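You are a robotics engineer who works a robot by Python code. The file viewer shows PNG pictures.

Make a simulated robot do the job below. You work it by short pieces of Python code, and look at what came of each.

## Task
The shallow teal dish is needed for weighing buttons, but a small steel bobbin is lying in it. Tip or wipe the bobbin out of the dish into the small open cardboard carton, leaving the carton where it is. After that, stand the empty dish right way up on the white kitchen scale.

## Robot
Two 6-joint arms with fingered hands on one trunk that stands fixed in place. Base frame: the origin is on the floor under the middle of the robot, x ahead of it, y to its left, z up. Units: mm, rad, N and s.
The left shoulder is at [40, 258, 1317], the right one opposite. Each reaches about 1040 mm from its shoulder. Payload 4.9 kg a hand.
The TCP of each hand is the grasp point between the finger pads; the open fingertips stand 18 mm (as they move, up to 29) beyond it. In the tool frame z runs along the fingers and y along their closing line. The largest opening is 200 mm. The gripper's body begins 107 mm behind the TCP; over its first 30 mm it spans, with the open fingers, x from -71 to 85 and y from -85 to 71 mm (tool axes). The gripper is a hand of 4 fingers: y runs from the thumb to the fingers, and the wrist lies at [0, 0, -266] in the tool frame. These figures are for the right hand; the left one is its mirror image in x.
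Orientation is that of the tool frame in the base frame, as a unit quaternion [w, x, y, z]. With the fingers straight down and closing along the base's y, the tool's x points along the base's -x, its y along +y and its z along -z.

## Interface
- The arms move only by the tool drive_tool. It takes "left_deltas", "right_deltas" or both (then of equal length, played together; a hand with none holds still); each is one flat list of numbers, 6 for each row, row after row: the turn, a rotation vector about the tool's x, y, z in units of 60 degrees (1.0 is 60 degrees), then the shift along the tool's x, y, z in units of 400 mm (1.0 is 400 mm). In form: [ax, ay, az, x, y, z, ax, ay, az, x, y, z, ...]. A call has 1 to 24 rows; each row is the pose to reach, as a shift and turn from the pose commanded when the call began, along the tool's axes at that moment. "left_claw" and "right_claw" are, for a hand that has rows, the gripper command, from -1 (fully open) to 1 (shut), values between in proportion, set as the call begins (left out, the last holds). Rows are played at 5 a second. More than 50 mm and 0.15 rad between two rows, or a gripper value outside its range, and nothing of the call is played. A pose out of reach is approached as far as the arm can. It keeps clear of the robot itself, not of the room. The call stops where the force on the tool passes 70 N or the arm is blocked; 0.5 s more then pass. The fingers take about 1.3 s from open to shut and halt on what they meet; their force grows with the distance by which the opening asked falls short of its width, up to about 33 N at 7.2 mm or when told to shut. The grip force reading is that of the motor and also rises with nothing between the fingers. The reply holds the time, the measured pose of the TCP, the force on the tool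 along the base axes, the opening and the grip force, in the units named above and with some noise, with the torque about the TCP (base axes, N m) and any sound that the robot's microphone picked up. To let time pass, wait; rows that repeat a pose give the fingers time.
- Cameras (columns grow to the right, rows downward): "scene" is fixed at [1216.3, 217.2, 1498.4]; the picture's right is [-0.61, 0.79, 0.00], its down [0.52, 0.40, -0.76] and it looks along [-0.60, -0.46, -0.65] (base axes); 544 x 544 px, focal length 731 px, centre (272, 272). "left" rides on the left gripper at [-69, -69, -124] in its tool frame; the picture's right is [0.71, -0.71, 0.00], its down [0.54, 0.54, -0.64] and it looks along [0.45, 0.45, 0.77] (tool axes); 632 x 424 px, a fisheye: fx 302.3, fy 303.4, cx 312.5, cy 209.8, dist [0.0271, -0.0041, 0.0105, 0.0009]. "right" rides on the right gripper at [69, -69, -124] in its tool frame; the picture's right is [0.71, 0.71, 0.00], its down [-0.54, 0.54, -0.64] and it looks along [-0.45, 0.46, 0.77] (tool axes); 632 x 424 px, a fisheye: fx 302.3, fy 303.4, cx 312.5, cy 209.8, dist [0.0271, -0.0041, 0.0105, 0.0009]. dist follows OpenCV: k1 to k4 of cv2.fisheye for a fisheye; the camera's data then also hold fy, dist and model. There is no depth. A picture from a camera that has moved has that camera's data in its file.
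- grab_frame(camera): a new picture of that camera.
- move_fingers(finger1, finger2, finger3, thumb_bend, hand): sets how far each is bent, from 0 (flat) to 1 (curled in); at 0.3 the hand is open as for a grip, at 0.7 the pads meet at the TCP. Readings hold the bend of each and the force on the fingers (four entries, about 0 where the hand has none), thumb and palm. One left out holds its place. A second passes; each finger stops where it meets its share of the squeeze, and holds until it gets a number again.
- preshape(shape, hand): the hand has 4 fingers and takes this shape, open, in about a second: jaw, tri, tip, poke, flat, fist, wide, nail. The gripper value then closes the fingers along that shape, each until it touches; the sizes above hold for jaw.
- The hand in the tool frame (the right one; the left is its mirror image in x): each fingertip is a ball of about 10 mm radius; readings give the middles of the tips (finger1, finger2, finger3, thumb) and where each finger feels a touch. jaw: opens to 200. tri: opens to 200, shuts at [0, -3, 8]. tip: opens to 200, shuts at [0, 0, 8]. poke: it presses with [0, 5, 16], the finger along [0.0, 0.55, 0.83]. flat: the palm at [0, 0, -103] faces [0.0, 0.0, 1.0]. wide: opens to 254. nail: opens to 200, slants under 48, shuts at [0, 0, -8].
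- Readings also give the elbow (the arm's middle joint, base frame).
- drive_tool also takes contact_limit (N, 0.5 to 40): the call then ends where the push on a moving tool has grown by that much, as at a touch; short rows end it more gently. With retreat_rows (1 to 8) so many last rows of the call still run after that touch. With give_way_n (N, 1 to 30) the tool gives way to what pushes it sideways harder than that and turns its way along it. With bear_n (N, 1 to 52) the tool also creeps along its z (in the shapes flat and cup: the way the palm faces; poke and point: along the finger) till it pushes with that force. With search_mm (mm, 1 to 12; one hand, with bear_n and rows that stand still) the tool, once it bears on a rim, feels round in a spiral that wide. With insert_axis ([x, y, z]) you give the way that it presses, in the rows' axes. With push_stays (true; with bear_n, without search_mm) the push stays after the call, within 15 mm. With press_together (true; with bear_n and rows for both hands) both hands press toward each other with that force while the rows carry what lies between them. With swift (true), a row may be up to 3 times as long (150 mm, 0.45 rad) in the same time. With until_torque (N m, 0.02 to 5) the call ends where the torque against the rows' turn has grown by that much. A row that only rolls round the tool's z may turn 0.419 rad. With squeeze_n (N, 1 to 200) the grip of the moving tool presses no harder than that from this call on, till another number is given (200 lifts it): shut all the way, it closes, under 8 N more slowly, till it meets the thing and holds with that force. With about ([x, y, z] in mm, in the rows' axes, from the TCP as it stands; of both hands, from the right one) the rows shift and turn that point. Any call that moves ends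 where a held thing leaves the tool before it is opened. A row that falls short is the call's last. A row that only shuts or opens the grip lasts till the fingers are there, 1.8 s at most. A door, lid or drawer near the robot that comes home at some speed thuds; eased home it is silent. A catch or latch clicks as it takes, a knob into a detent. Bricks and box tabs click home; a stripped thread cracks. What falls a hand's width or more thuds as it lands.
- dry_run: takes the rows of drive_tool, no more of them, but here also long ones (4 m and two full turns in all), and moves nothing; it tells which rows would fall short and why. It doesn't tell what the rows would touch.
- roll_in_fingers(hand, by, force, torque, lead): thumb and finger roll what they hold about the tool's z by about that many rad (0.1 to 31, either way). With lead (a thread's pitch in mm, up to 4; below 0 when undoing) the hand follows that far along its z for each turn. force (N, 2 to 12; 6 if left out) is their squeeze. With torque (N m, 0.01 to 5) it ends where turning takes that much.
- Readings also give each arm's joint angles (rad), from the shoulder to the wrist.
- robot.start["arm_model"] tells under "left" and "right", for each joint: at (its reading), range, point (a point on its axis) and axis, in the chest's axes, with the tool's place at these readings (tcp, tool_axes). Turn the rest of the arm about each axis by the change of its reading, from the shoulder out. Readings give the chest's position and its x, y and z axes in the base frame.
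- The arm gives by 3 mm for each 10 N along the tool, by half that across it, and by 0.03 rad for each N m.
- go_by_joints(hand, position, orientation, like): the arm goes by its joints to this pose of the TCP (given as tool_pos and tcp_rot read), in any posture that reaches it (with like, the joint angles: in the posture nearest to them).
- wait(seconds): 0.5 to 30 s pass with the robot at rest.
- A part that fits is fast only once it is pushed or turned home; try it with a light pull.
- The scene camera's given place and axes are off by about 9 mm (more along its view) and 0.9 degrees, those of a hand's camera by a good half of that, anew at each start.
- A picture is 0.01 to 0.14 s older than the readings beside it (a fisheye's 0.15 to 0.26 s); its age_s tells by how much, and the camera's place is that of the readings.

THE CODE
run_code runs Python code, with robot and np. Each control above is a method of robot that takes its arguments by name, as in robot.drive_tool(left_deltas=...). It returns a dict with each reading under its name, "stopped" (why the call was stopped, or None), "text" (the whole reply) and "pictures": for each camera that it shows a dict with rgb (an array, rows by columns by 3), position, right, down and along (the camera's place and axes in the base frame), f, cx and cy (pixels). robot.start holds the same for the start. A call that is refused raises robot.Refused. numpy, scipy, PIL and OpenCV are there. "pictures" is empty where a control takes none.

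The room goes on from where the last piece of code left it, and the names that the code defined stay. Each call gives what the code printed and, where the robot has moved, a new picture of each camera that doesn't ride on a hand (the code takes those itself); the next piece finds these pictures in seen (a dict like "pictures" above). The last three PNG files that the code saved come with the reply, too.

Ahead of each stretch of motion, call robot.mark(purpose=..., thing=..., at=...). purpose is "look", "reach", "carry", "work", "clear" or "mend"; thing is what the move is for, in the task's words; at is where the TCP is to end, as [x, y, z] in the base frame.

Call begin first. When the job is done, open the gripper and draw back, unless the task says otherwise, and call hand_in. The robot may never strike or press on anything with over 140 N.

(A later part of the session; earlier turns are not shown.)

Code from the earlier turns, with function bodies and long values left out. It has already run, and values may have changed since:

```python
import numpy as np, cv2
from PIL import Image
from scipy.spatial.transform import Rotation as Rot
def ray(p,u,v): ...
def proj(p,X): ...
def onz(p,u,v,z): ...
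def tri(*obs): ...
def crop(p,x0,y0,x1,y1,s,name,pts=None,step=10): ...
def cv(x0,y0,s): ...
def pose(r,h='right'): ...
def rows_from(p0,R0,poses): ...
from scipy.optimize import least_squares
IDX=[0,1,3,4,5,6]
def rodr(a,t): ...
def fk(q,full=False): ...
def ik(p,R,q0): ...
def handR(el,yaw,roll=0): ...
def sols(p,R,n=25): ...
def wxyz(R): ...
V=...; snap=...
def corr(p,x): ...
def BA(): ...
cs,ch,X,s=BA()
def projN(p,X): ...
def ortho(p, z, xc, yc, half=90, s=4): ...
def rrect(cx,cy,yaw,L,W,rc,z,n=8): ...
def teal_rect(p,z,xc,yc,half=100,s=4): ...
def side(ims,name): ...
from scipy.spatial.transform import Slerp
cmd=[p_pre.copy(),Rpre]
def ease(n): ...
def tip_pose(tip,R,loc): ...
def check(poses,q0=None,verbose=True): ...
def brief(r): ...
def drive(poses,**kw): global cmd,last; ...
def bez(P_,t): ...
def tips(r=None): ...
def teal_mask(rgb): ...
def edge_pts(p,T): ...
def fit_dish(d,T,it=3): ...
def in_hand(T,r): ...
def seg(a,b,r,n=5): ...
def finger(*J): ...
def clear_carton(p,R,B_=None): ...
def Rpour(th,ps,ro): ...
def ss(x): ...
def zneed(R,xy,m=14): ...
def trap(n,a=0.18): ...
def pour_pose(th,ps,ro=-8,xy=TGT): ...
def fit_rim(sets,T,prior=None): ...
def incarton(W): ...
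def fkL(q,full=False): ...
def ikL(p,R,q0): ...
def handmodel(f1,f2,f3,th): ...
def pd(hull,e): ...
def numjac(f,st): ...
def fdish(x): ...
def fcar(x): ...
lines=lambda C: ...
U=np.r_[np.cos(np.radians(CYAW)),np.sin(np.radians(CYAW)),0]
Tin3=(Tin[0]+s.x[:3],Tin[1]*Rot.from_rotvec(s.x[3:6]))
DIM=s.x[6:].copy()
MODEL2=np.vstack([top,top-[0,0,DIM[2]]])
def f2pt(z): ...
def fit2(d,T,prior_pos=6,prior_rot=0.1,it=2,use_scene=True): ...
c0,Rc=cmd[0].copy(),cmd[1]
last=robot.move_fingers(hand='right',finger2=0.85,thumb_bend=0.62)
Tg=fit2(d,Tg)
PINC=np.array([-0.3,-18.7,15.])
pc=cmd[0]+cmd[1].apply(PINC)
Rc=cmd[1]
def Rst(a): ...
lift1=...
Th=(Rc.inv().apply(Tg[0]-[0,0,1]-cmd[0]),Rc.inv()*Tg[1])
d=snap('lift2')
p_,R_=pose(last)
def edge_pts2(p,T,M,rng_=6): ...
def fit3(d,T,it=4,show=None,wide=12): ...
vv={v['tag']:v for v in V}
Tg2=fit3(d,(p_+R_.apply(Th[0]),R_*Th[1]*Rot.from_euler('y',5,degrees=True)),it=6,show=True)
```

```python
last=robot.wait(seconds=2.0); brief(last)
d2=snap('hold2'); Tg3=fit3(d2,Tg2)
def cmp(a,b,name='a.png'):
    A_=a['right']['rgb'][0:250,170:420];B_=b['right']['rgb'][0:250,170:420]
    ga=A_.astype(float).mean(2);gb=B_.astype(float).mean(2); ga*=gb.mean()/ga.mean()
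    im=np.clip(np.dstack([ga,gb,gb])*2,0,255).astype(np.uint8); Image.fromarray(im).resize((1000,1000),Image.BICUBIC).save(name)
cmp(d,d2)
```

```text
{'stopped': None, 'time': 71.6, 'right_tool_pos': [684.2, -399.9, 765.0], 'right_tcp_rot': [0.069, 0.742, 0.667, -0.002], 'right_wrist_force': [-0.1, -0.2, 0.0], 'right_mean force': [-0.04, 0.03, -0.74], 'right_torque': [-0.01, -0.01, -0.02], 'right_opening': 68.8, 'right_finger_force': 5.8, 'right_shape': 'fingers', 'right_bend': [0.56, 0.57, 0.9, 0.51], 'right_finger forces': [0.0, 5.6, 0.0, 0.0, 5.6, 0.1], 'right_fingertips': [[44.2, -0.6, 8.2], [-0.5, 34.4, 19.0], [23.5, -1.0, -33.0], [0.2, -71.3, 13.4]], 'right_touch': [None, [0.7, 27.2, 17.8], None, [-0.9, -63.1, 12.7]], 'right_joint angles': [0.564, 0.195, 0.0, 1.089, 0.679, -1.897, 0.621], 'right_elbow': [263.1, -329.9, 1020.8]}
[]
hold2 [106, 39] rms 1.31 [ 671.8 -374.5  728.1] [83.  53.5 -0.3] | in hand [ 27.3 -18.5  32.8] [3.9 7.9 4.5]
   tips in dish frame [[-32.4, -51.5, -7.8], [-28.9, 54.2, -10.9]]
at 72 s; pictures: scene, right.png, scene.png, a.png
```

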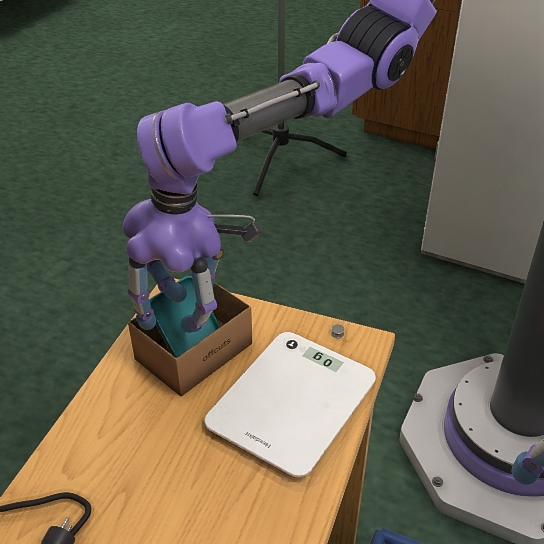

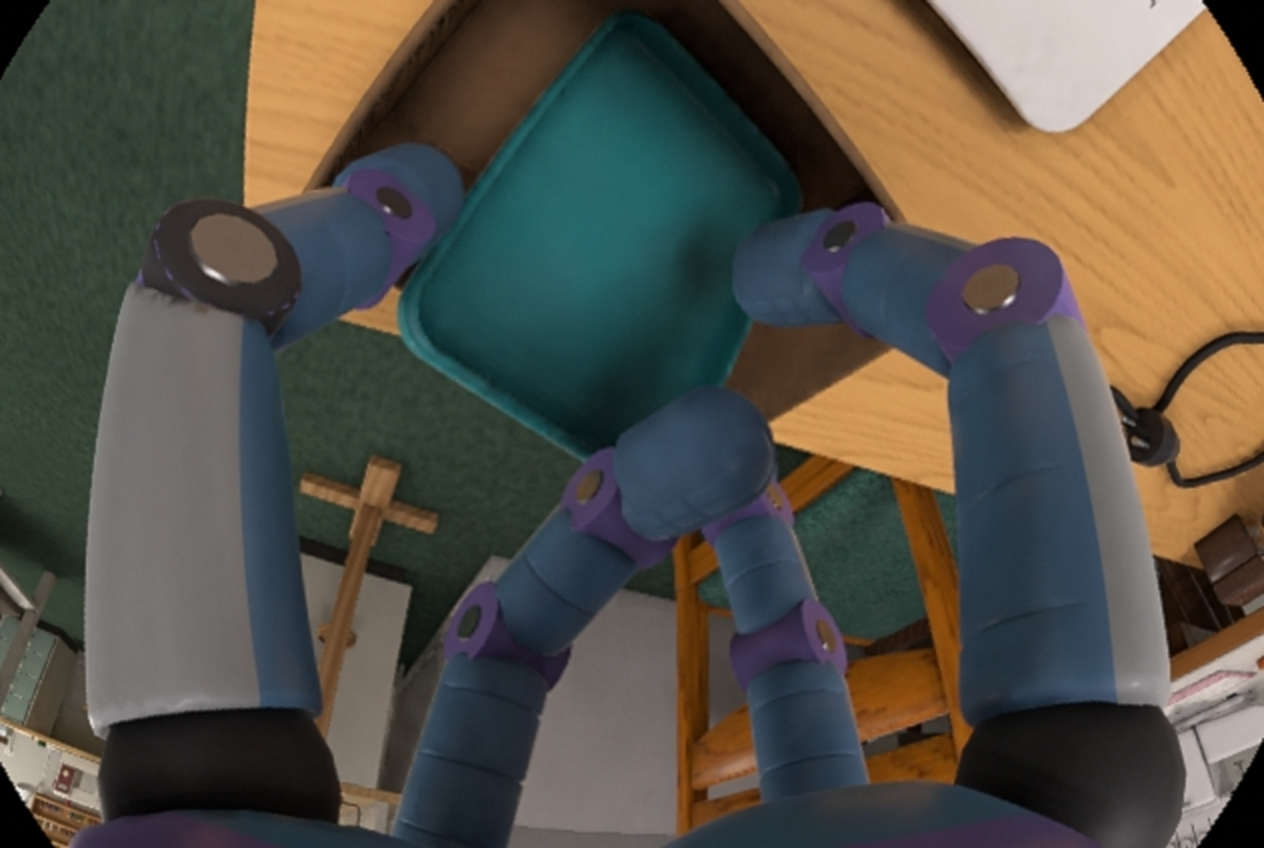

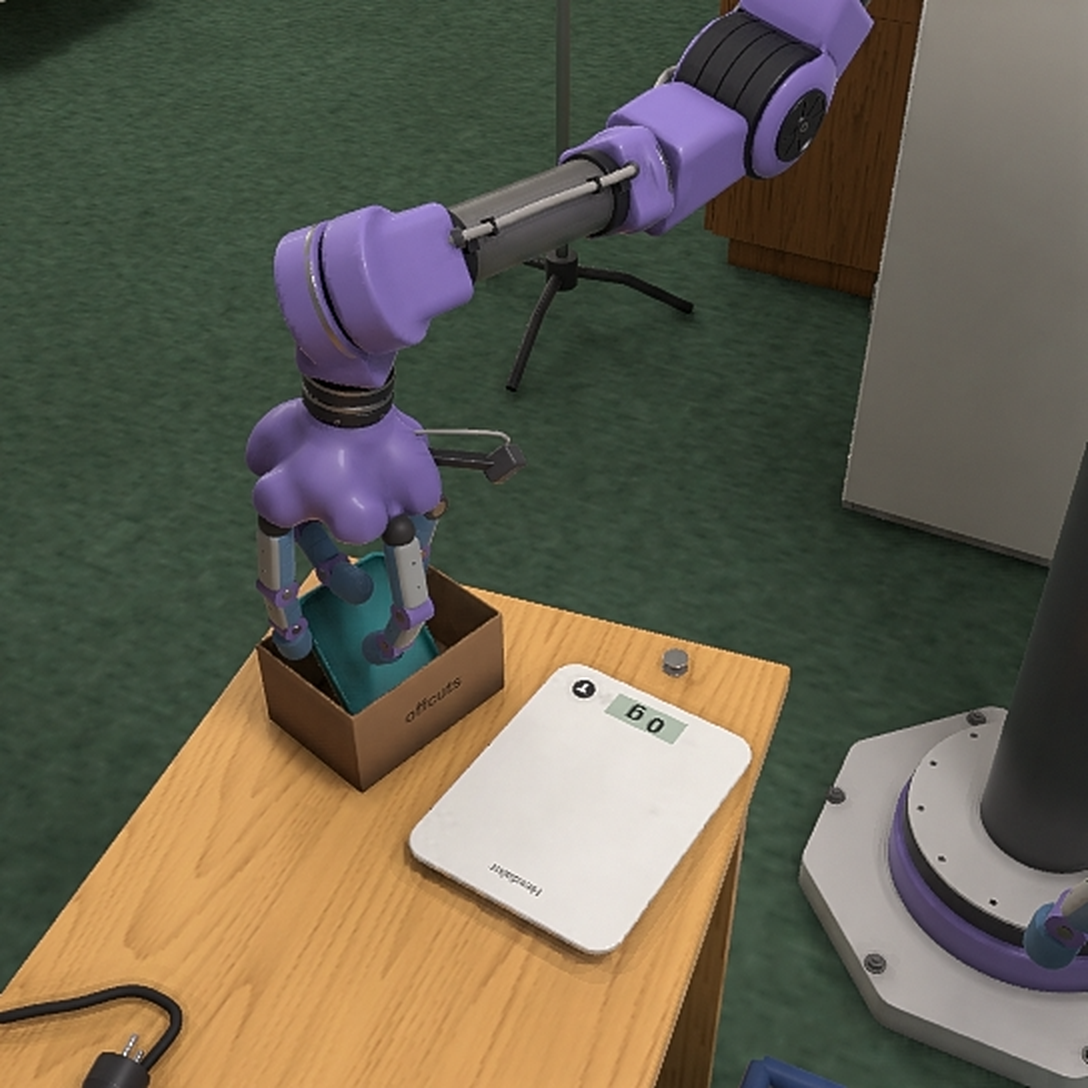

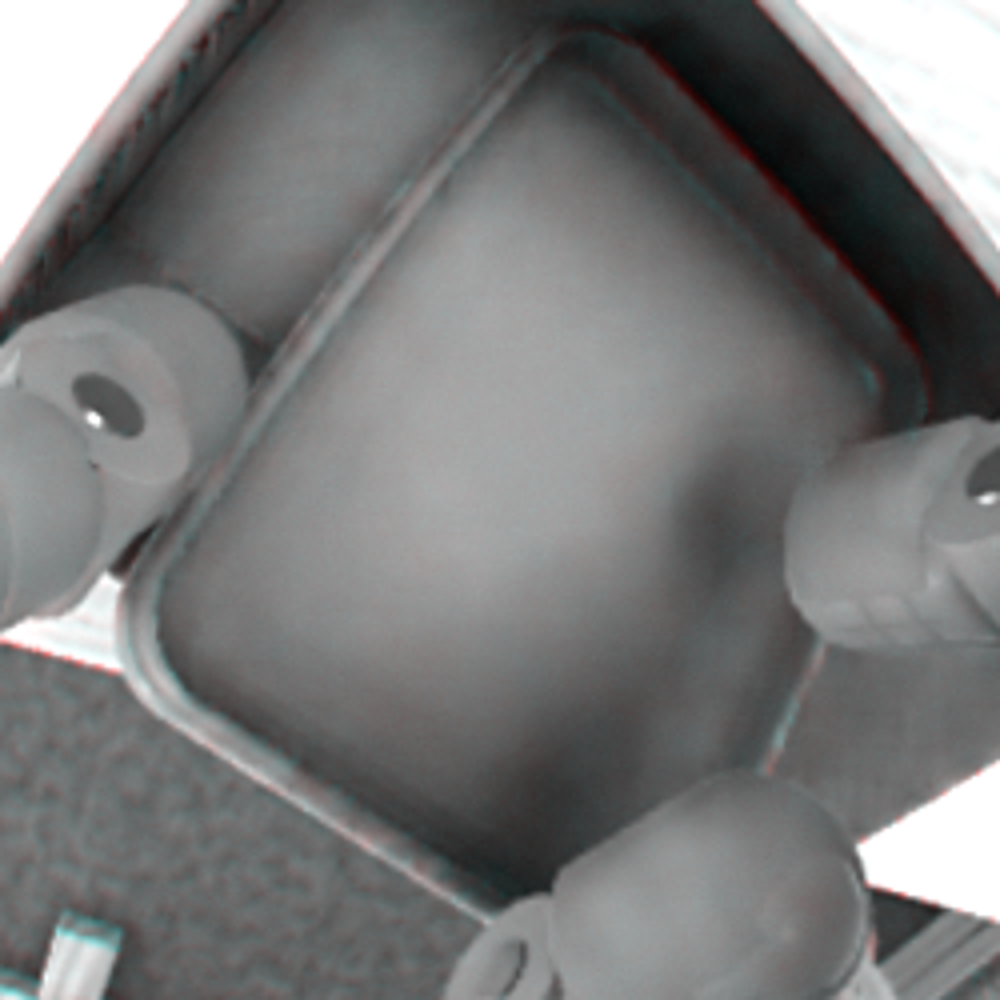

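```python
last=robot.move_fingers(hand='right',finger3=0.79); brief(last)
lift2=[(cmd[0]+[0,0,z],cmd[1]) for z in 28*ease(5)]
drive(lift2)
d=snap('backstop'); p_,R_=pose(last); pp,RR=pose(d2['r']); Th=(RR.inv().apply(Tg3[0]-pp),RR.inv()*Tg3[1])
Tg4=fit3(d,(p_+R_.apply(Th[0]),R_*Th[1]*Rot.from_euler('y',-4,degrees=True)),it=6)
crop(d['scene'],100,200,280,400,5,'a.png')
```

```text
{'stopped': None, 'time': 72.4, 'right_tool_pos': [684.2, -399.9, 765.0], 'right_tcp_rot': [0.069, 0.742, 0.667, -0.002], 'right_wrist_force': [-0.3, 0.7, -0.2], 'right_mean force': [0.39, 0.04, -0.94], 'right_torque': [-0.05, 0.0, -0.01], 'right_opening': 68.8, 'right_finger_force': 5.3, 'right_shape': 'fingers', 'right_bend': [0.56, 0.57, 0.85, 0.51], 'right_finger forces': [0.0, 5.6, 0.0, 0.1, 5.6, 0.1], 'right_fingertips': [[44.2, -0.6, 8.2], [-0.5, 34.4, 19.0], [14.3, 0.1, -21.9], [0.2, -71.3, 13.4]], 'right_touch': [None, [0.6, 26.9, 18.1], None, [0.1, -62.9, 13.0]], 'right_joint angles': [0.564, 0.195, 0.0, 1.089, 0.679, -1.897, 0.621], 'right_elbow': [263.1, -329.9, 1020.8]}
[]
{'stopped': None, 'time': 73.8, 'right_tool_pos': [683.5, -399.1, 792.3], 'right_tcp_rot': [0.07, 0.742, 0.667, -0.002], 'right_wrist_force': [-0.5, 1.3, -0.3], 'right_torque': [0.01, 0.01, 0.01], 'right_opening': 68.8, 'right_finger_force': 5.5, 'right_shape': 'fingers', 'right_bend': [0.56, 0.57, 0.85, 0.51], 'right_finger forces': [0.0, 5.6, 0.1, 0.0, 5.5, 0.0], 'right_fingertips': [[44.2, -0.6, 8.2], [-0.5, 34.4, 19.0], [14.2, -0.1, -20.4], [0.2, -71.3, 13.4]], 'right_touch': [None, [-0.2, 26.6, 17.7], None, [0.0, -63.0, 13.0]], 'right_joint angles': [0.565, 0.204, 0.0, 1.155, 0.737, -1.995, 0.674], 'right_elbow': [266.8, -333.0, 1026.7]}
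["right joints allow a turn about the tool's z of: [2.269, -3.665]"]
backstop [109, 55] rms 1.09 [ 671.  -374.7  755.8] [82.7 53.8 -1.5] | in hand [ 26.3 -18.6  32.4] [3.9 8.1 3.7]
   tips in dish frame [[-31.4, -51.5, -8.2], [-28.0, 54.3, -9.7]]
at 74 s; pictures: scene, right.png, scene.png, a.png
```

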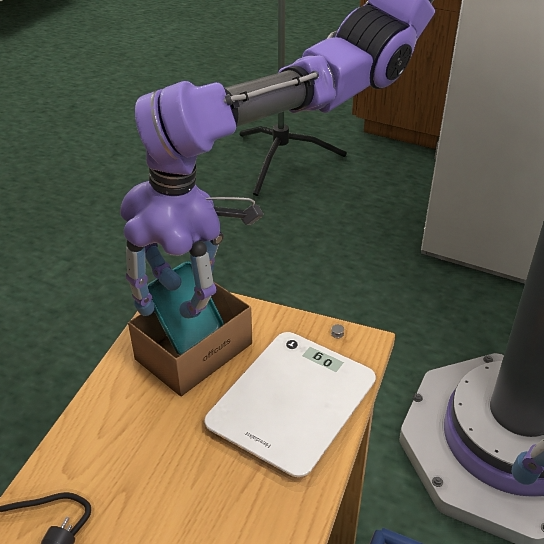

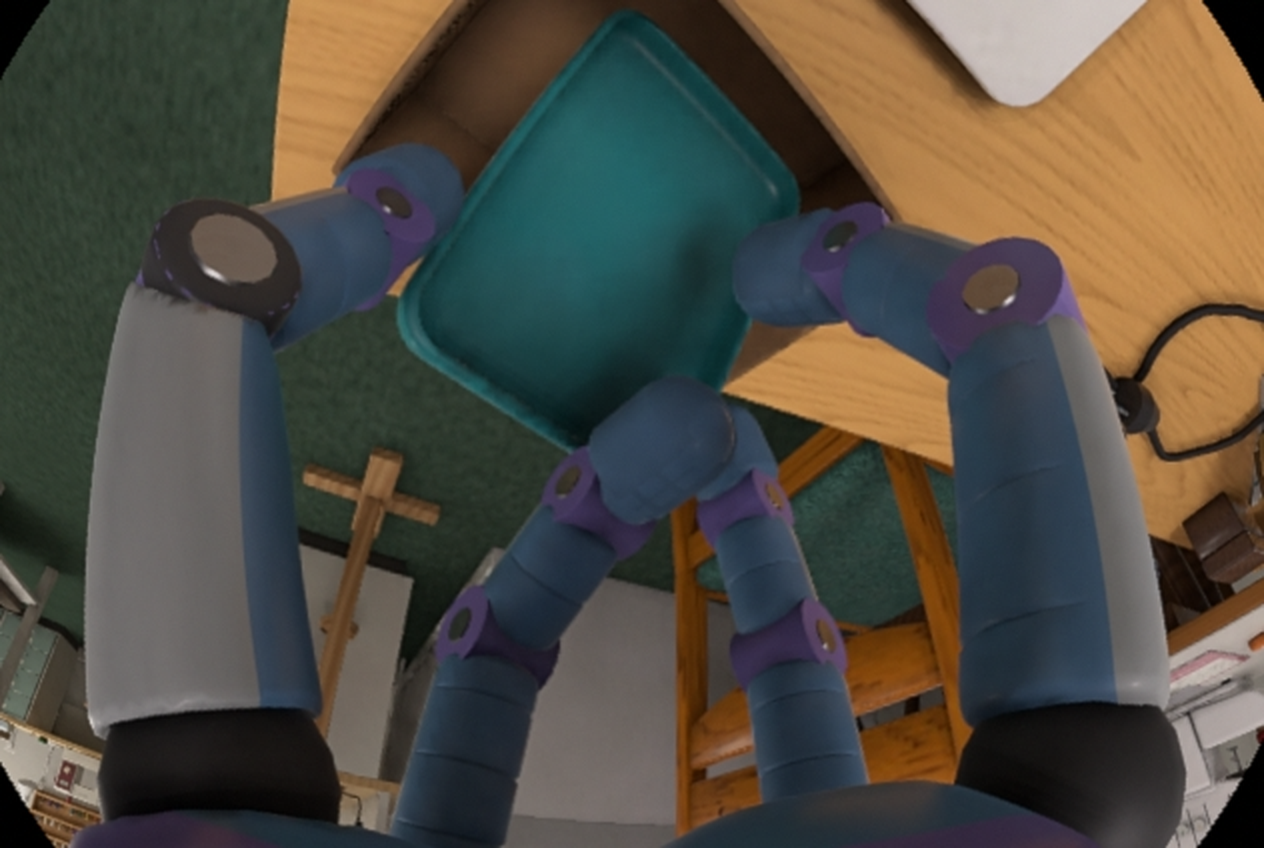

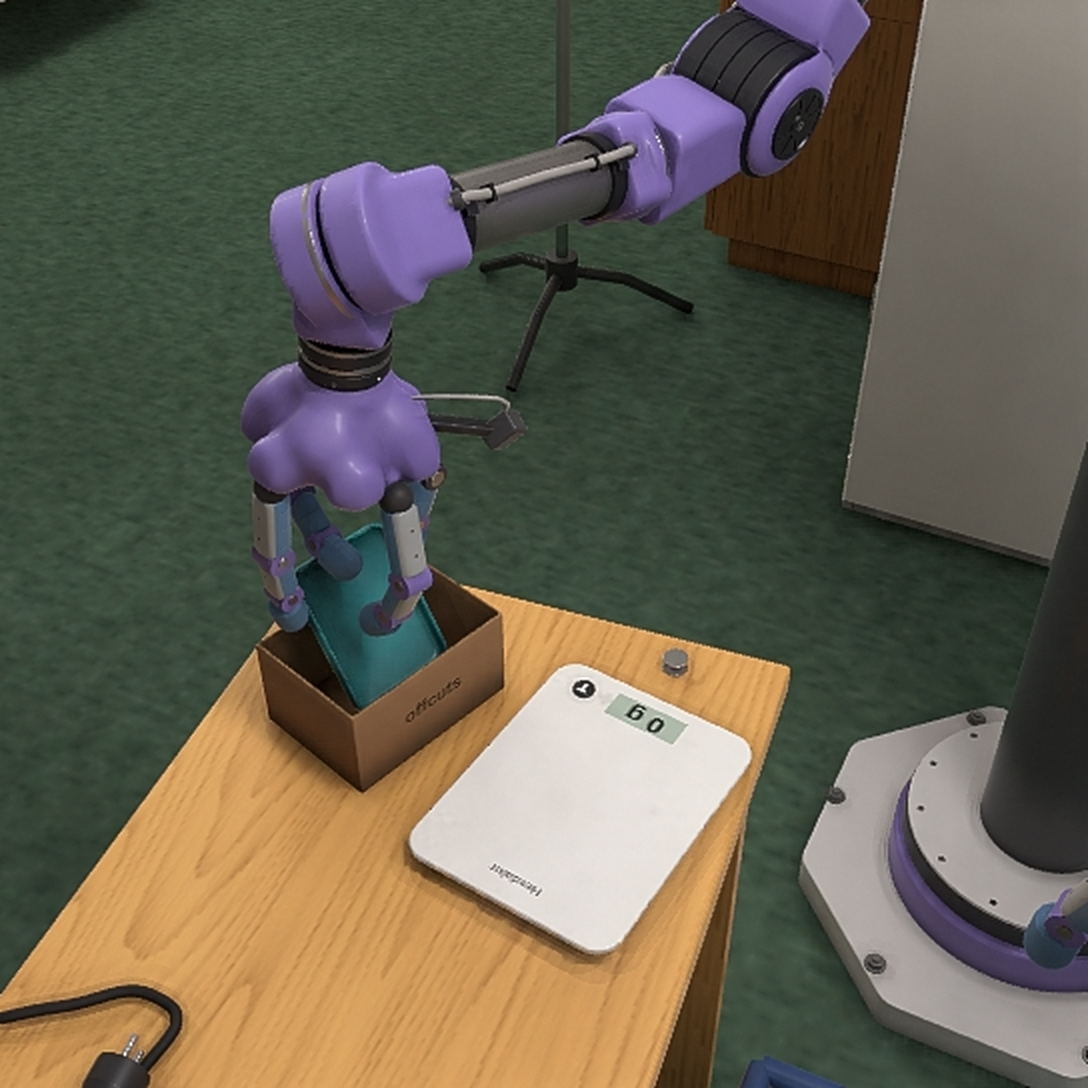

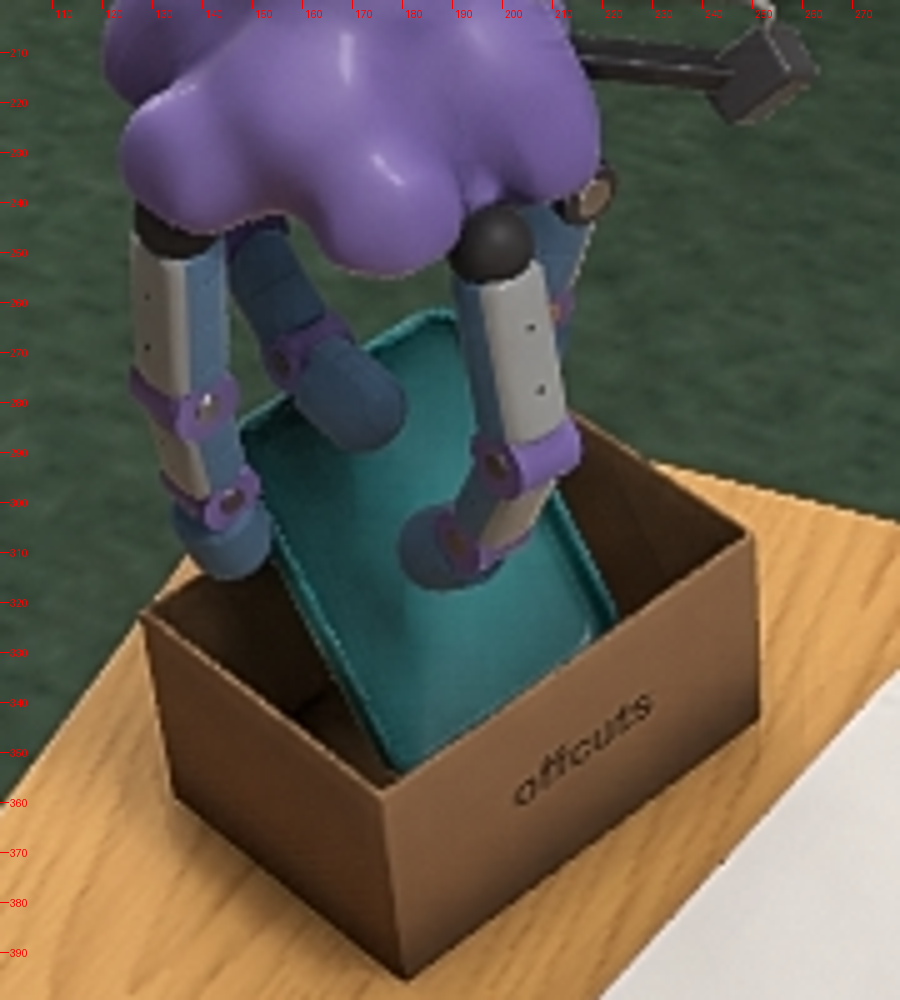

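```python
Sn=corr(d['scene'],cs); vp=vv['pushed']; Rpz=corr(vp['right'],ch)
crop(d['scene'],300,300,400,370,10,'a.png')
crop(vp['right'],240,0,420,210,5,'b.png')
def handL(el,yaw,roll=0):
    e,y=np.radians([el,yaw]); z=np.array([np.cos(e)*np.cos(y),np.cos(e)*np.sin(y),-np.sin(e)]); yy=np.array([-np.sin(e)*np.cos(y),-np.sin(e)*np.sin(y),-np.cos(e)])
    return Rot.from_matrix(np.column_stack([np.cross(yy,z),yy,z]))*Rot.from_euler('z',roll,degrees=True)
LF=np.array([-0.3,110.3,8.1]); pL0,RL0=pose(last,'left'); qL0=np.array(last['left_joint angles'])
for el,yaw in [(8,-90),(12,-90),(12,-95),(16,-95),(12,-100)]:
    out=[]
    for tip in [(524,-211,673),(468,-229,673)]:
        R=handL(el,yaw); p=np.array(tip)-R.apply(LF); q,e=ikL(p,R,[0.4,-0.3,0,0.6,0,-1.8,2.4]); out.append((q[IDX].round(2).tolist(),round(e,1)))
    print(el,yaw,out)
```

```text
8 -90 [([0.3, -0.33, 0.88, 1.64, -1.56, 1.69], 0.0), ([0.12, -0.4, 1.08, 1.55, -1.6, 1.73], 0.6)]
12 -90 [([0.28, -0.36, 0.94, 1.52, -1.55, 1.75], 0.0), ([0.14, -0.4, 1.06, 1.5, -1.6, 1.75], 14.4)]
12 -95 [([0.36, -0.34, 0.83, 1.56, -1.62, 1.75], 0.0), ([0.19, -0.4, 1.01, 1.51, -1.67, 1.78], 6.7)]
16 -95 [([0.34, -0.37, 0.89, 1.45, -1.61, 1.8], 0.0), ([0.22, -0.4, 0.99, 1.46, -1.66, 1.79], 21.0)]
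12 -100 [([0.46, -0.33, 0.69, 1.6, -1.68, 1.72], 0.0), ([0.25, -0.4, 0.95, 1.51, -1.74, 1.8], 0.0)]
at 74 s; pictures: a.png, b.png
```

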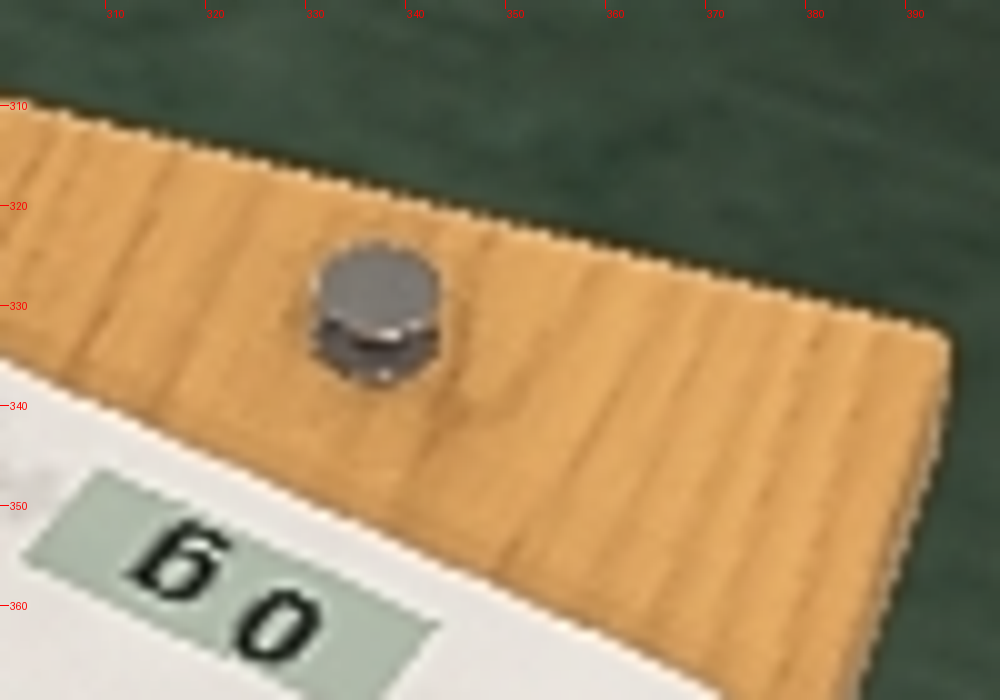

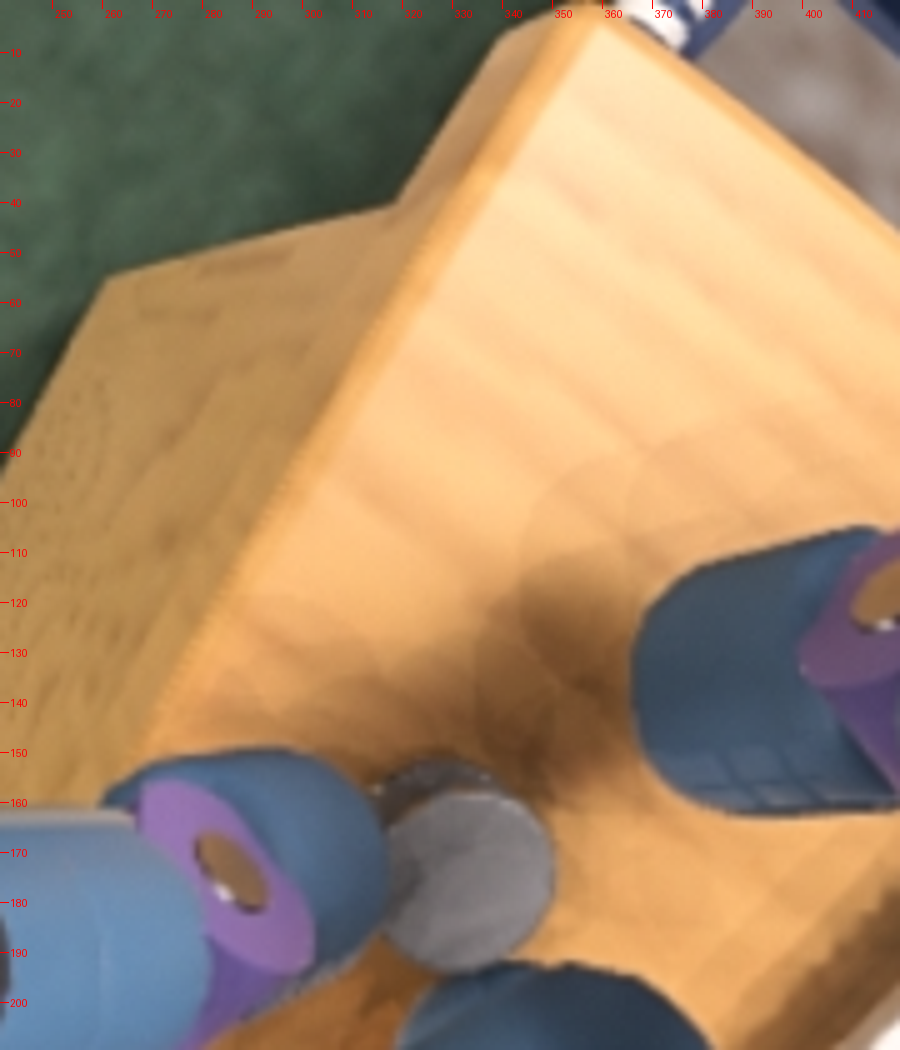

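```python
N1=cv(300,300,10);N2=cv(240,0,5)
print('bobbin',onz(Sn,*N1(378,290),671.5).round(1),onz(Rpz,*N2(466,882),671.5).round(1))
print('top edge',[onz(Rpz,*N2(*c),660.3).round(1) for c in [(598,28),(440,280),(310,490),(170,740)]])
print('chamfer foot',[onz(Rpz,*N2(*c),657).round(1) for c in [(555,5),(400,275),(270,505),(140,745)]])
print('scene edge',[onz(Sn,*N1(*c),659).round(1) for c in [(10,98),(400,192),(930,325)]])
for el in (4,8,12):
  for yaw in (-95,-100,-105,-110,-115):
    out=[]
    for tip in [(524,-210,673),(470,-228,673)]:
        R=handL(el,yaw); p=np.array(tip)-R.apply(LF); q,e=ikL(p,R,[0.4,-0.3,0,0.7,1.6,-1.7,1.7]); out.append((q[[1,3]].round(2).tolist(),round(e,1)))
    print(el,yaw,out)
```

```text
bobbin [ 500.6 -217.6  671.5] [ 500.6 -216.7  671.5]
top edge [array([ 446.1, -147.1,  660.3]), array([ 455.4, -177. ,  660.3]), array([ 462.3, -200.8,  660.3]), array([ 471. , -228.7,  660.3])]
chamfer foot [array([ 441.9, -147.8,  657. ]), array([ 452.9, -179. ,  657. ]), array([ 461.3, -204.6,  657. ]), array([ 470. , -231.6,  657. ])]
scene edge [array([ 489.4, -297.2,  659. ]), array([ 468.7, -233.7,  659. ]), array([ 442.5, -149.7,  659. ])]
4 -95 [([-0.29, 0.66], 0.0), ([-0.35, 0.91], 0.0)]
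4 -100 [([-0.28, 0.43], 0.0), ([-0.34, 0.79], 0.0)]
4 -105 [([-0.28, 0.17], 8.1), ([-0.33, 0.64], 0.0)]
4 -110 [([-0.28, 0.17], 21.2), ([-0.32, 0.38], 0.0)]
4 -115 [([-0.28, 0.17], 34.6), ([-0.32, 0.17], 9.9)]
8 -95 [([-0.32, 0.76], 0.0), ([-0.38, 0.98], 0.0)]
8 -100 [([-0.3, 0.59], 0.0), ([-0.37, 0.88], 0.0)]
8 -105 [([-0.29, 0.22], 0.0), ([-0.36, 0.75], 0.0)]
8 -110 [([-0.29, 0.17], 12.7), ([-0.35, 0.57], 0.0)]
8 -115 [([-0.3, 0.17], 25.8), ([-0.34, 0.17], 1.1)]
12 -95 [([-0.34, 0.83], 0.0), ([-0.4, 1.02], 5.4)]
12 -100 [([-0.33, 0.7], 0.0), ([-0.4, 0.95], 0.0)]
12 -105 [([-0.32, 0.5], 0.0), ([-0.38, 0.83], 0.0)]
12 -110 [([-0.31, 0.17], 4.8), ([-0.37, 0.69], 0.0)]
12 -115 [([-0.32, 0.17], 17.5), ([-0.36, 0.48], 0.0)]
at 74 s; pictures: none, as the robot has not moved
```

```python
BOB=np.array([500.6,-217.2]); NY=17.3; NE=np.array([np.cos(np.radians(NY)),np.sin(np.radians(NY)),0]); TE=np.array([-NE[1],NE[0],0])
EP=np.r_[BOB,0]-34.6*NE
def inhand(T,r): p,R=pose(r); return (R.inv().apply(T[0]-p),R.inv()*T[1])
Th=inhand(Tg4,last); PINC=np.array([-0.2,-18.4,16.2])
def dense(M): return np.vstack([np.linspace(a,b,2 if np.linalg.norm(a-b)<20 else 12) for a,b in zip(M,np.roll(M,-1,0))])
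topd=dense(rrect(0,0,0,*DIM[:2],DIM[3],0,4)); DPTS=np.vstack([topd,topd-[0,0,DIM[2]]])
HB2=handmodel([(56,-106),(78,-49),(62,-12),(44,8)],[(56,-106),(55,-45),(45,-5),(34,19)],[(56,-106),(45,-47),(10,-24),(-14,-20)],[(56,-106),(85,-60),(76,-14),(71,13)])
def body(Th,droop=0):
    P_=Th[0]+Th[1].apply(DPTS); P_=PINC+Rot.from_rotvec(np.radians(droop)*Th[1].apply([0,1,0])).apply(P_-PINC)
    return np.vstack([HB2,np.c_[P_,np.zeros(len(P_))]])
def Rdish(ps,th,ro=0): return Rot.from_euler('z',ps,degrees=True)*Rot.from_euler('x',ro,degrees=True)*Rot.from_euler('y',th,degrees=True)
pc=cmd[0]+cmd[1].apply(PINC); Rd0=cmd[1]*Th[1]; Rd1=Rdish(NY+8,0); sl=Slerp([0,1],Rot.concatenate([Rd0,Rd1]))
pe=np.array([600,-235,790.]); N_=16
pathE=[tip_pose(bez([pc,pc+[0,0,95],pe+[30,-50,50],pe],t),sl(ss((t-0.03)/0.97*0.999)*0.5+0.5*np.clip((t-0.03)/0.97,0,1))*Th[1].inv(),PINC) for t in trap(N_,0.22)]
print([round(min(clear_carton(*x,body(Th))[0],clear_carton(*x,body(Th,10))[0])) for x in pathE])
QE=check(pathE)
# left hand
cmdL=[np.array([736.6,257.5,893.9]),Rot.from_quat([0,1,0,0])]
RLw=handL(22,-92); tLw=np.array([540,-45,745.]); slL=Slerp([0,1],Rot.concatenate([cmdL[1],RLw]))
pLw=tLw-RLw.apply(LF)
pathL=[(bez([cmdL[0],(640,150,900),pLw],t),slL(t)) for t in trap(N_,0.22)]
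q=qL0.copy()
for p,R in pathL[1::3]+pathL[-1:]:
    q,e=ikL(p,R,q); print('L',p.round(),q[IDX].round(2),round(e,1))
print(robot.dry_run(right_deltas=rows_from(*cmd,pathE),left_deltas=rows_from(*cmdL,pathL))['text'])
```

```text
[0, 0, 0, 0, 12, 26, 41, 52, 62, 69, 73, 66, 57, 51, 48, 47]
[ 685. -400.  797.] step 3.3 0.0 d 681.0 [ 0.57  0.2   1.16  0.74 -2.    0.67] 0.0
[ 684. -400.  806.] step 9.2 0.012 d 676.0 [ 0.56  0.21  1.19  0.77 -2.03  0.7 ] 0.0
[ 683. -398.  820.] step 13.7 0.051 d 667.0 [ 0.55  0.23  1.24  0.83 -2.06  0.76] 0.0
[ 680. -393.  834.] step 15.8 0.087 d 652.0 [ 0.53  0.25  1.31  0.92 -2.09  0.85] 0.0
[ 675. -385.  845.] step 14.3 0.109 d 636.0 [ 0.49  0.28  1.38  1.   -2.08  0.95] 0.0
[ 669. -375.  853.] step 13.8 0.123 d 617.0 [ 0.43  0.31  1.47  1.07 -2.04  1.05] 0.0
[ 662. -363.  856.] step 14.6 0.133 d 597.0 [ 0.37  0.34  1.55  1.11 -1.96  1.15] 0.0
[ 654. -349.  856.] step 16.1 0.139 d 576.0 [ 0.29  0.37  1.63  1.12 -1.85  1.23] 0.0
[ 645. -334.  853.] step 17.8 0.14 d 556.0 [ 0.2   0.38  1.71  1.1  -1.72  1.3 ] 0.0
[ 635. -318.  847.] step 19.4 0.136 d 538.0 [ 0.11  0.38  1.78  1.06 -1.57  1.36] 0.0
[ 625. -302.  839.] step 20.5 0.127 d 523.0 [ 0.03  0.37  1.83  0.99 -1.43  1.41] 0.0
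[ 615. -287.  829.] step 21.1 0.114 d 512.0 [-0.05  0.33  1.87  0.91 -1.29  1.44] 0.0
[ 606. -272.  818.] step 20.1 0.093 d 506.0 [-0.11  0.29  1.89  0.84 -1.18  1.46] 0.0
[ 600. -263.  809.] step 14.4 0.056 d 504.0 [-0.15  0.25  1.89  0.78 -1.1   1.46] 0.0
[ 597. -258.  804.] step 8.3 0.028 d 504.0 [-0.17  0.23  1.9   0.76 -1.06  1.46] 0.0
[ 595. -256.  802.] step 2.6 0.008 d 504.0 [-0.17  0.22  1.9   0.75 -1.05  1.46] 0.0
L [728. 247. 894.] [ 0.82  0.01  1.02  0.92 -2.32  2.44] 0.0
L [686. 193. 893.] [ 0.68  0.03  1.22  1.28 -2.43  2.59] 0.0
L [638. 119. 886.] [ 0.52  0.02  1.37  1.52 -2.35  2.62] 0.0
L [591.  31. 872.] [ 0.36 -0.05  1.45  1.6  -2.16  2.5 ] 0.0
L [548. -59. 855.] [ 0.23 -0.16  1.42  1.62 -1.97  2.29] 0.0
L [539. -79. 850.] [ 0.21 -0.19  1.4   1.63 -1.93  2.23] 0.0
left hand would fall short: row 14, 15, 16 (row 14: the arm would meet the robot's body; short by 8.0 mm and 0.017 rad; no clear posture reaches the last pose from here; it does with the tool turned by [-0.262, 0.017, 0.0] rad about the base axes)
left fingertips at the last pose, as now bent (base frame): [[648.0, -89.0, 847.0], [539.0, -44.0, 745.0], [428.0, -82.0, 847.0], [537.0, -127.0, 949.0]]
right fingertips at the last pose, as now bent (base frame): [[628.0, -241.0, 831.0], [621.0, -283.0, 792.0], [590.0, -257.0, 828.0], [579.0, -186.0, 791.0]]
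at 74 s; pictures: scene
```

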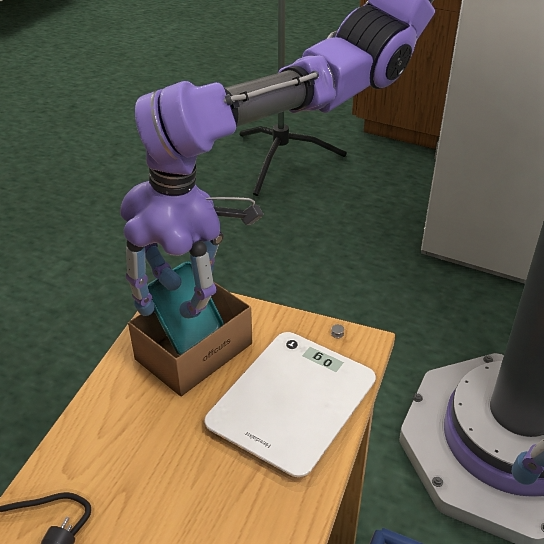

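```python
import inspect
print(len(pathE),len(pathL))
for p,R in pathE: print(np.round(p,1),np.round(R.as_rotvec(),3))
print(Th)
snap('s')
```

```text
16 16
[ 684.5 -400.   796.9] [ 2.226e+00  2.011e+00 -2.000e-03]
[ 684.2 -399.6  806.1] [2.236 2.002 0.01 ]
[ 682.9 -397.9  819.6] [2.28  1.965 0.059]
[ 679.8 -393.1  834.3] [2.352 1.898 0.145]
[ 675.2 -385.3  845.4] [2.437 1.808 0.253]
[ 669.1 -375.2  852.6] [2.525 1.699 0.376]
[ 661.9 -363.   856. ] [2.612 1.573 0.51 ]
[ 653.6 -349.2  856. ] [2.692 1.431 0.648]
[ 644.6 -334.2  852.8] [-2.758 -1.279 -0.786]
[ 635.  -318.4  846.9] [-2.768 -1.106 -0.905]
[ 625.2 -302.4  838.7] [-2.766 -0.942 -1.011]
[ 615.5 -286.7  828.6] [-2.755 -0.792 -1.101]
[ 606.4 -272.4  817.6] [-2.74  -0.67  -1.172]
[ 600.1 -262.8  809. ] [-2.728 -0.597 -1.212]
[ 596.5 -257.6  803.7] [-2.721 -0.561 -1.232]
[ 595.4 -255.9  801.9] [-2.719 -0.551 -1.238]
(array([ 26.31030957, -18.55696861,  32.43818202]), Rotation.from_matrix(array([[ 0.66595388, -0.00345338,  0.74598492],
                            [-0.06651602, -0.99628113,  0.05476794],
                            [ 0.74302157, -0.08609287, -0.66370699]])))
at 74 s; pictures: right.png, scene.png
```

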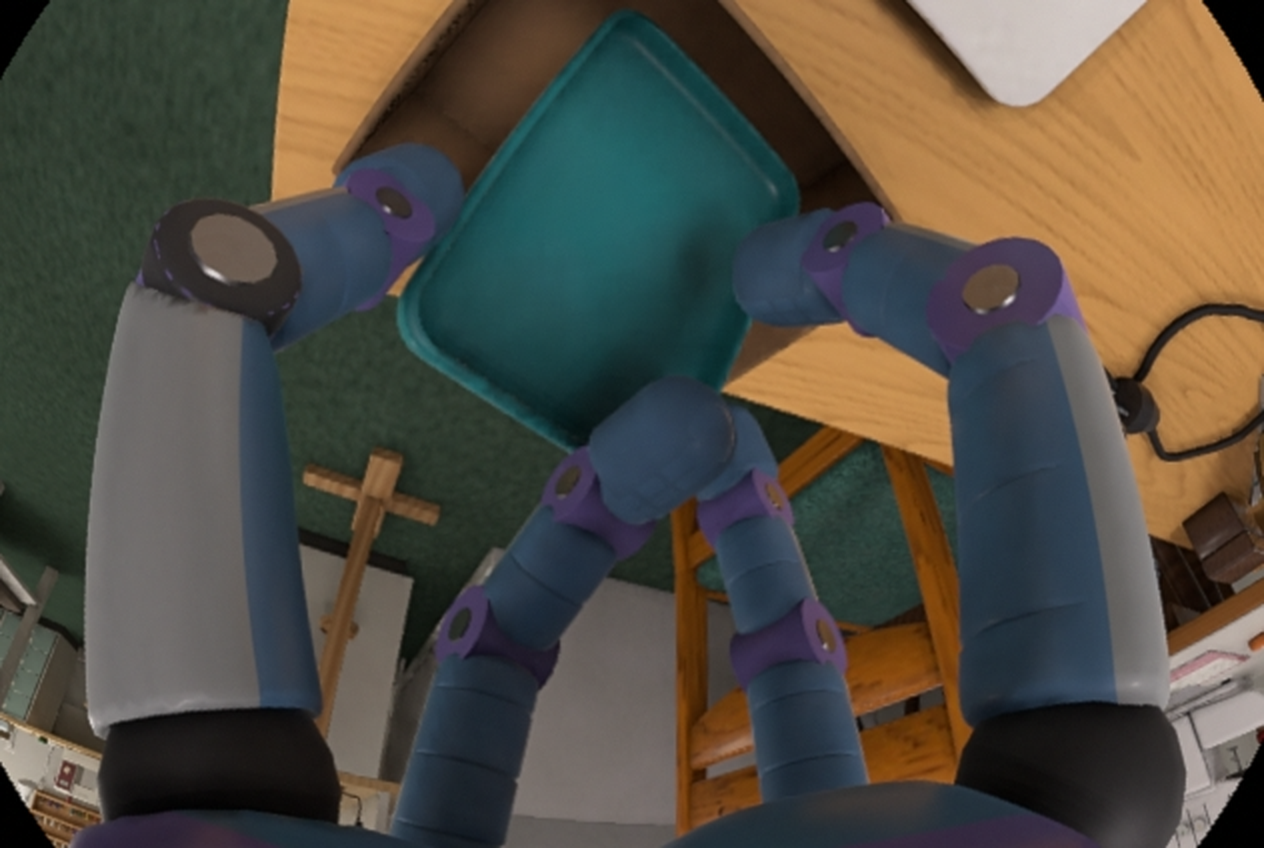

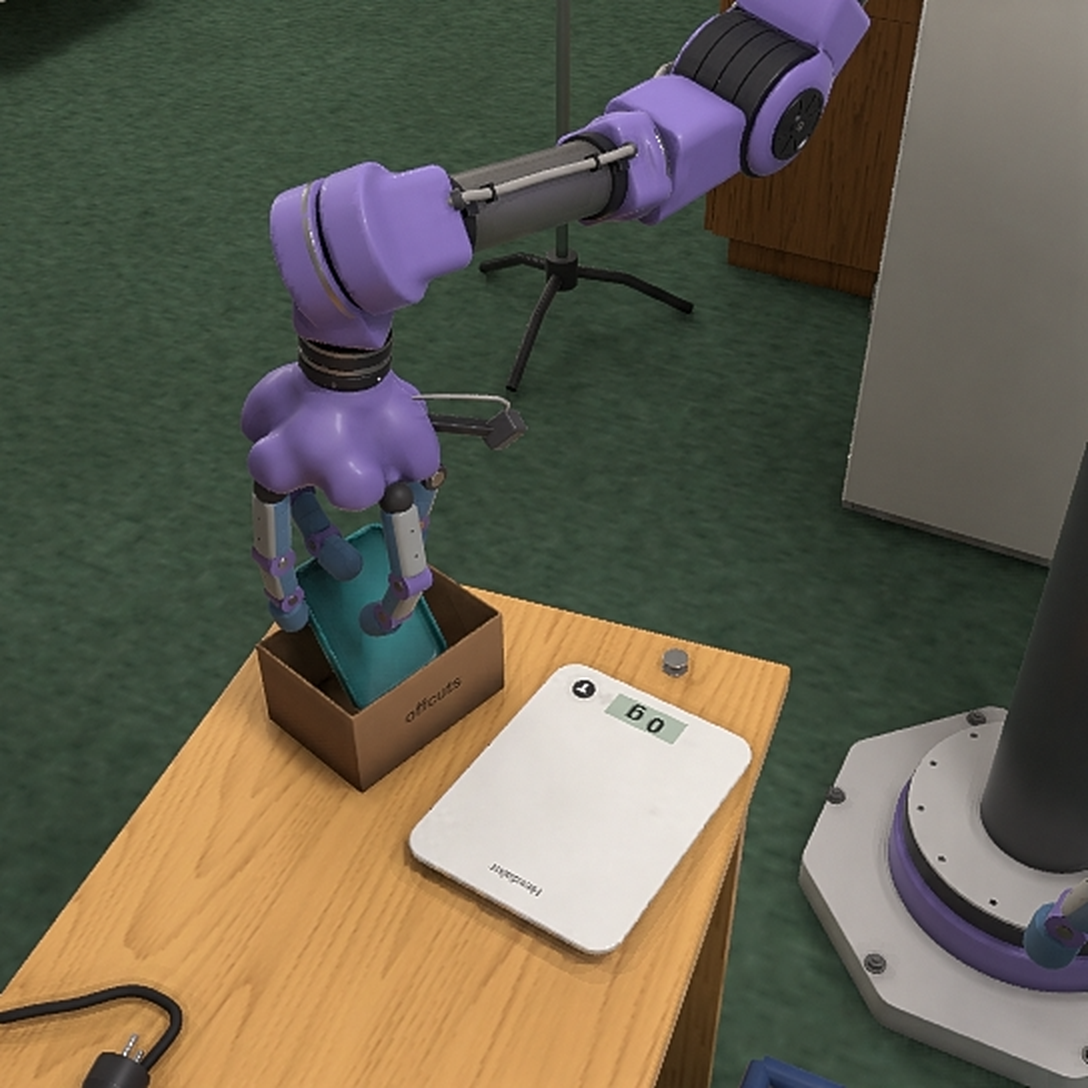

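```python
def dishpose(ps,th,ref_d,ref_w,Th_=None,ro=0):
    Th_=Th if Th_ is None else Th_
    Rd=Rdish(ps,th,ro); R=Rd*Th_[1].inv()
    c=np.array(ref_w,float)-Rd.apply(ref_d)
    return (c-R.apply(Th_[0]),R)
print('EP',EP,'NE',NE,'TE',TE,'BOB',BOB,'LF',LF)
print(DPTS.min(0),DPTS.max(0))
NE3=np.r_[NE[:2],0]; EP3=np.r_[EP[:2],655.5]
PW=dishpose(17.3,0,[58.4,0,0],EP3-1.5*NE3)
print('wipe right',PW[0].round(1),PW[1].as_matrix().round(2))
S3=np.array([525.4,-209.5,673.]); E3=np.array([470,-228,673.])
LS=tip_pose(S3,handL(9,-95),LF); LE=tip_pose(E3,handL(6,-102),LF)
print(LS[0].round(1),LE[0].round(1))
def dry2(PR,PL):
    kw={}
    if PR: kw['right_deltas']=rows_from(cmd[0],cmd[1],PR)
    if PL: kw['left_deltas']=rows_from(cmdL[0],cmdL[1],PL)
    r=robot.dry_run(**kw); print(r['text']); return r
LW=tip_pose([560,40,760],handL(22,-92),LF)
PWup=(PW[0]+[0,0,90],PW[1])
r=dry2([pathE[7],pathE[-1],PWup,PW,PW,PW],[tuple(cmdL),LW,LW,LW,LS,LE])
```

```text
EP [ 467.56527634 -227.48917064    0.        ] NE [0.9547608  0.29737487 0.        ] TE [-0.29737487  0.9547608   0.        ] BOB [ 500.6 -217.2] LF [ -0.3 110.3   8.1]
[-58.34452729 -44.22271393 -10.16036574] [58.34452729 44.22271393  0.        ]
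wipe right [ 374.1 -272.9  658.4] [[ 0.64  0.23  0.74]
 [ 0.19 -0.97  0.14]
 [ 0.75  0.05 -0.66]]
[ 524.3 -218.7  783.2] [ 469.  -231.3  783.5]
left hand would fall short: row 5, 6 (row 5: the arm would meet the robot's body; short by 154.0 mm and 0.157 rad; no clear posture reaches the last pose from here)
left fingertips at the last pose, as now bent (base frame): [[575.0, -261.0, 783.0], [469.0, -227.0, 673.0], [360.0, -216.0, 783.0], [465.0, -250.0, 892.0]]
right fingertips at the last pose, as now bent (base frame): [[408.0, -261.0, 688.0], [395.0, -301.0, 649.0], [368.0, -271.0, 685.0], [367.0, -200.0, 648.0]]
at 74 s; pictures: scene
```

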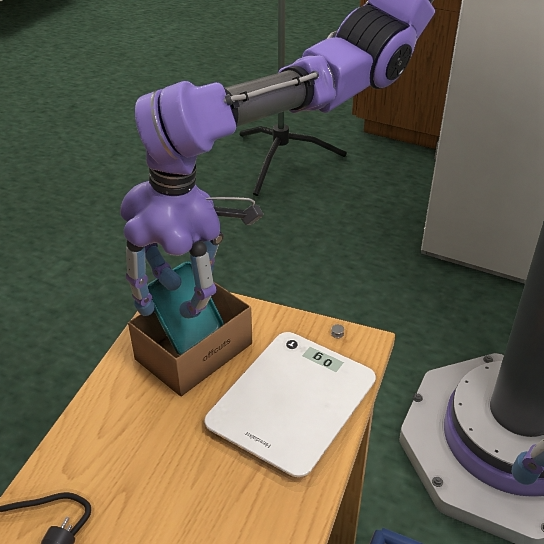

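```python
def dry2(PR,PL,pr=True):
    kw={}
    if PR: kw['right_deltas']=rows_from(cmd[0],cmd[1],PR)
    if PL: kw['left_deltas']=rows_from(cmdL[0],cmdL[1],PL)
    r=robot.dry_run(**kw)
    if pr: print('\n'.join(l for l in r['text'].split('\n') if 'fingertips at' not in l))
    return r
print('left only'); r=dry2(None,[LW,LS,LE]); print(r.keys())
print('left only, fine'); 
seq=[LW]+[(LW[0]+(LS[0]-LW[0])*t,Slerp([0,1],Rot.concatenate([LW[1],LS[1]]))(t)) for t in np.linspace(0.1,1,10)]
r=dry2(None,seq)
q=np.array(last['left_joint angles'])
for p,R in seq+[LE]:
    q,e=ikL(p,R,q); print(p.round(),q.round(2),round(e,1))
print(robot.start['arm_model']['left'])
```

```text
left only
left hand would fall short: row 2, 3 (row 2: the arm would meet the robot's body; short by 153.0 mm and 0.14 rad; no clear posture reaches the last pose from here)
dict_keys(['stopped', 'text', 'left hand would fall short', 'left fingertips at the last pose, as now bent (base frame)', 'pictures'])
left only, fine
left hand would fall short: row 5, 6, 7, 8, 9, 10, 11 (row 5: the arm would meet the robot's body; short by 7.0 mm and 0.0 rad; no clear posture reaches the last pose from here)
[559.   6. 865.] [ 0.26 -0.01  0.    1.39  1.84 -2.    2.29] 0.0
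[555. -16. 857.] [ 0.26 -0.05  0.    1.36  1.81 -1.97  2.25] 0.0
[552. -39. 849.] [ 0.25 -0.09  0.    1.33  1.78 -1.95  2.21] 0.0
[548. -61. 841.] [ 0.25 -0.13  0.    1.28  1.75 -1.92  2.16] 0.0
[545. -84. 832.] [ 0.26 -0.17  0.    1.24  1.72 -1.89  2.11] 0.0
[ 541. -106.  824.] [ 0.26 -0.2   0.    1.18  1.7  -1.85  2.05] 0.0
[ 538. -129.  816.] [ 0.27 -0.23  0.    1.12  1.68 -1.81  1.99] 0.0
[ 535. -151.  808.] [ 0.29 -0.26  0.    1.06  1.66 -1.77  1.93] 0.0
[ 531. -174.  800.] [ 0.31 -0.28  0.    0.98  1.65 -1.73  1.86] 0.0
[ 528. -196.  791.] [ 0.34 -0.3   0.    0.88  1.65 -1.68  1.79] 0.0
[ 524. -219.  783.] [ 0.38 -0.32  0.    0.77  1.65 -1.63  1.7 ] 0.0
[ 469. -231.  784.] [ 0.33 -0.35  0.    0.79  1.69 -1.78  1.73] 0.0
{'at': [0.8512, 0.0, 0.0, 0.96203, 0.82955, -2.28307, 2.40053], 'range': [[-1.15192, 2.96706], [-0.40143, 2.56563], [0.0, 0.0], [0.03491, 2.51327], [-2.86234, 2.86234], [-2.86234, 2.86234], [-3.00197, 3.00197]], 'point': [[40.0, 181.6, 0.0], [40.0, 258.1, 0.0], [124.2, 258.1, -73.8], [342.2, 258.1, -221.3], [473.7, 258.1, -222.6], [736.3, 258.1, -157.7], [736.3, 258.1, -212.7]], 'axis': [[0.0, -1.0, 0.0], [0.6591, 0.0, 0.752], [0.0, 0.0, 0.0], [0.0, -1.0, 0.0], [-0.9708, 0.0, -0.2399], [-0.6388, -0.5847, 0.5001], [0.0, -0.0001, 1.0]], 'slides': [False, False, False, False, False, False, False], 'tcp': [736.3, 258.1, -423.4], 'tool_axes': [[-1.0, 0.0, 0.0], [0.0, 1.0, 0.0001], [0.0, 0.0001, -1.0]]}
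at 74 s; pictures: scene
```

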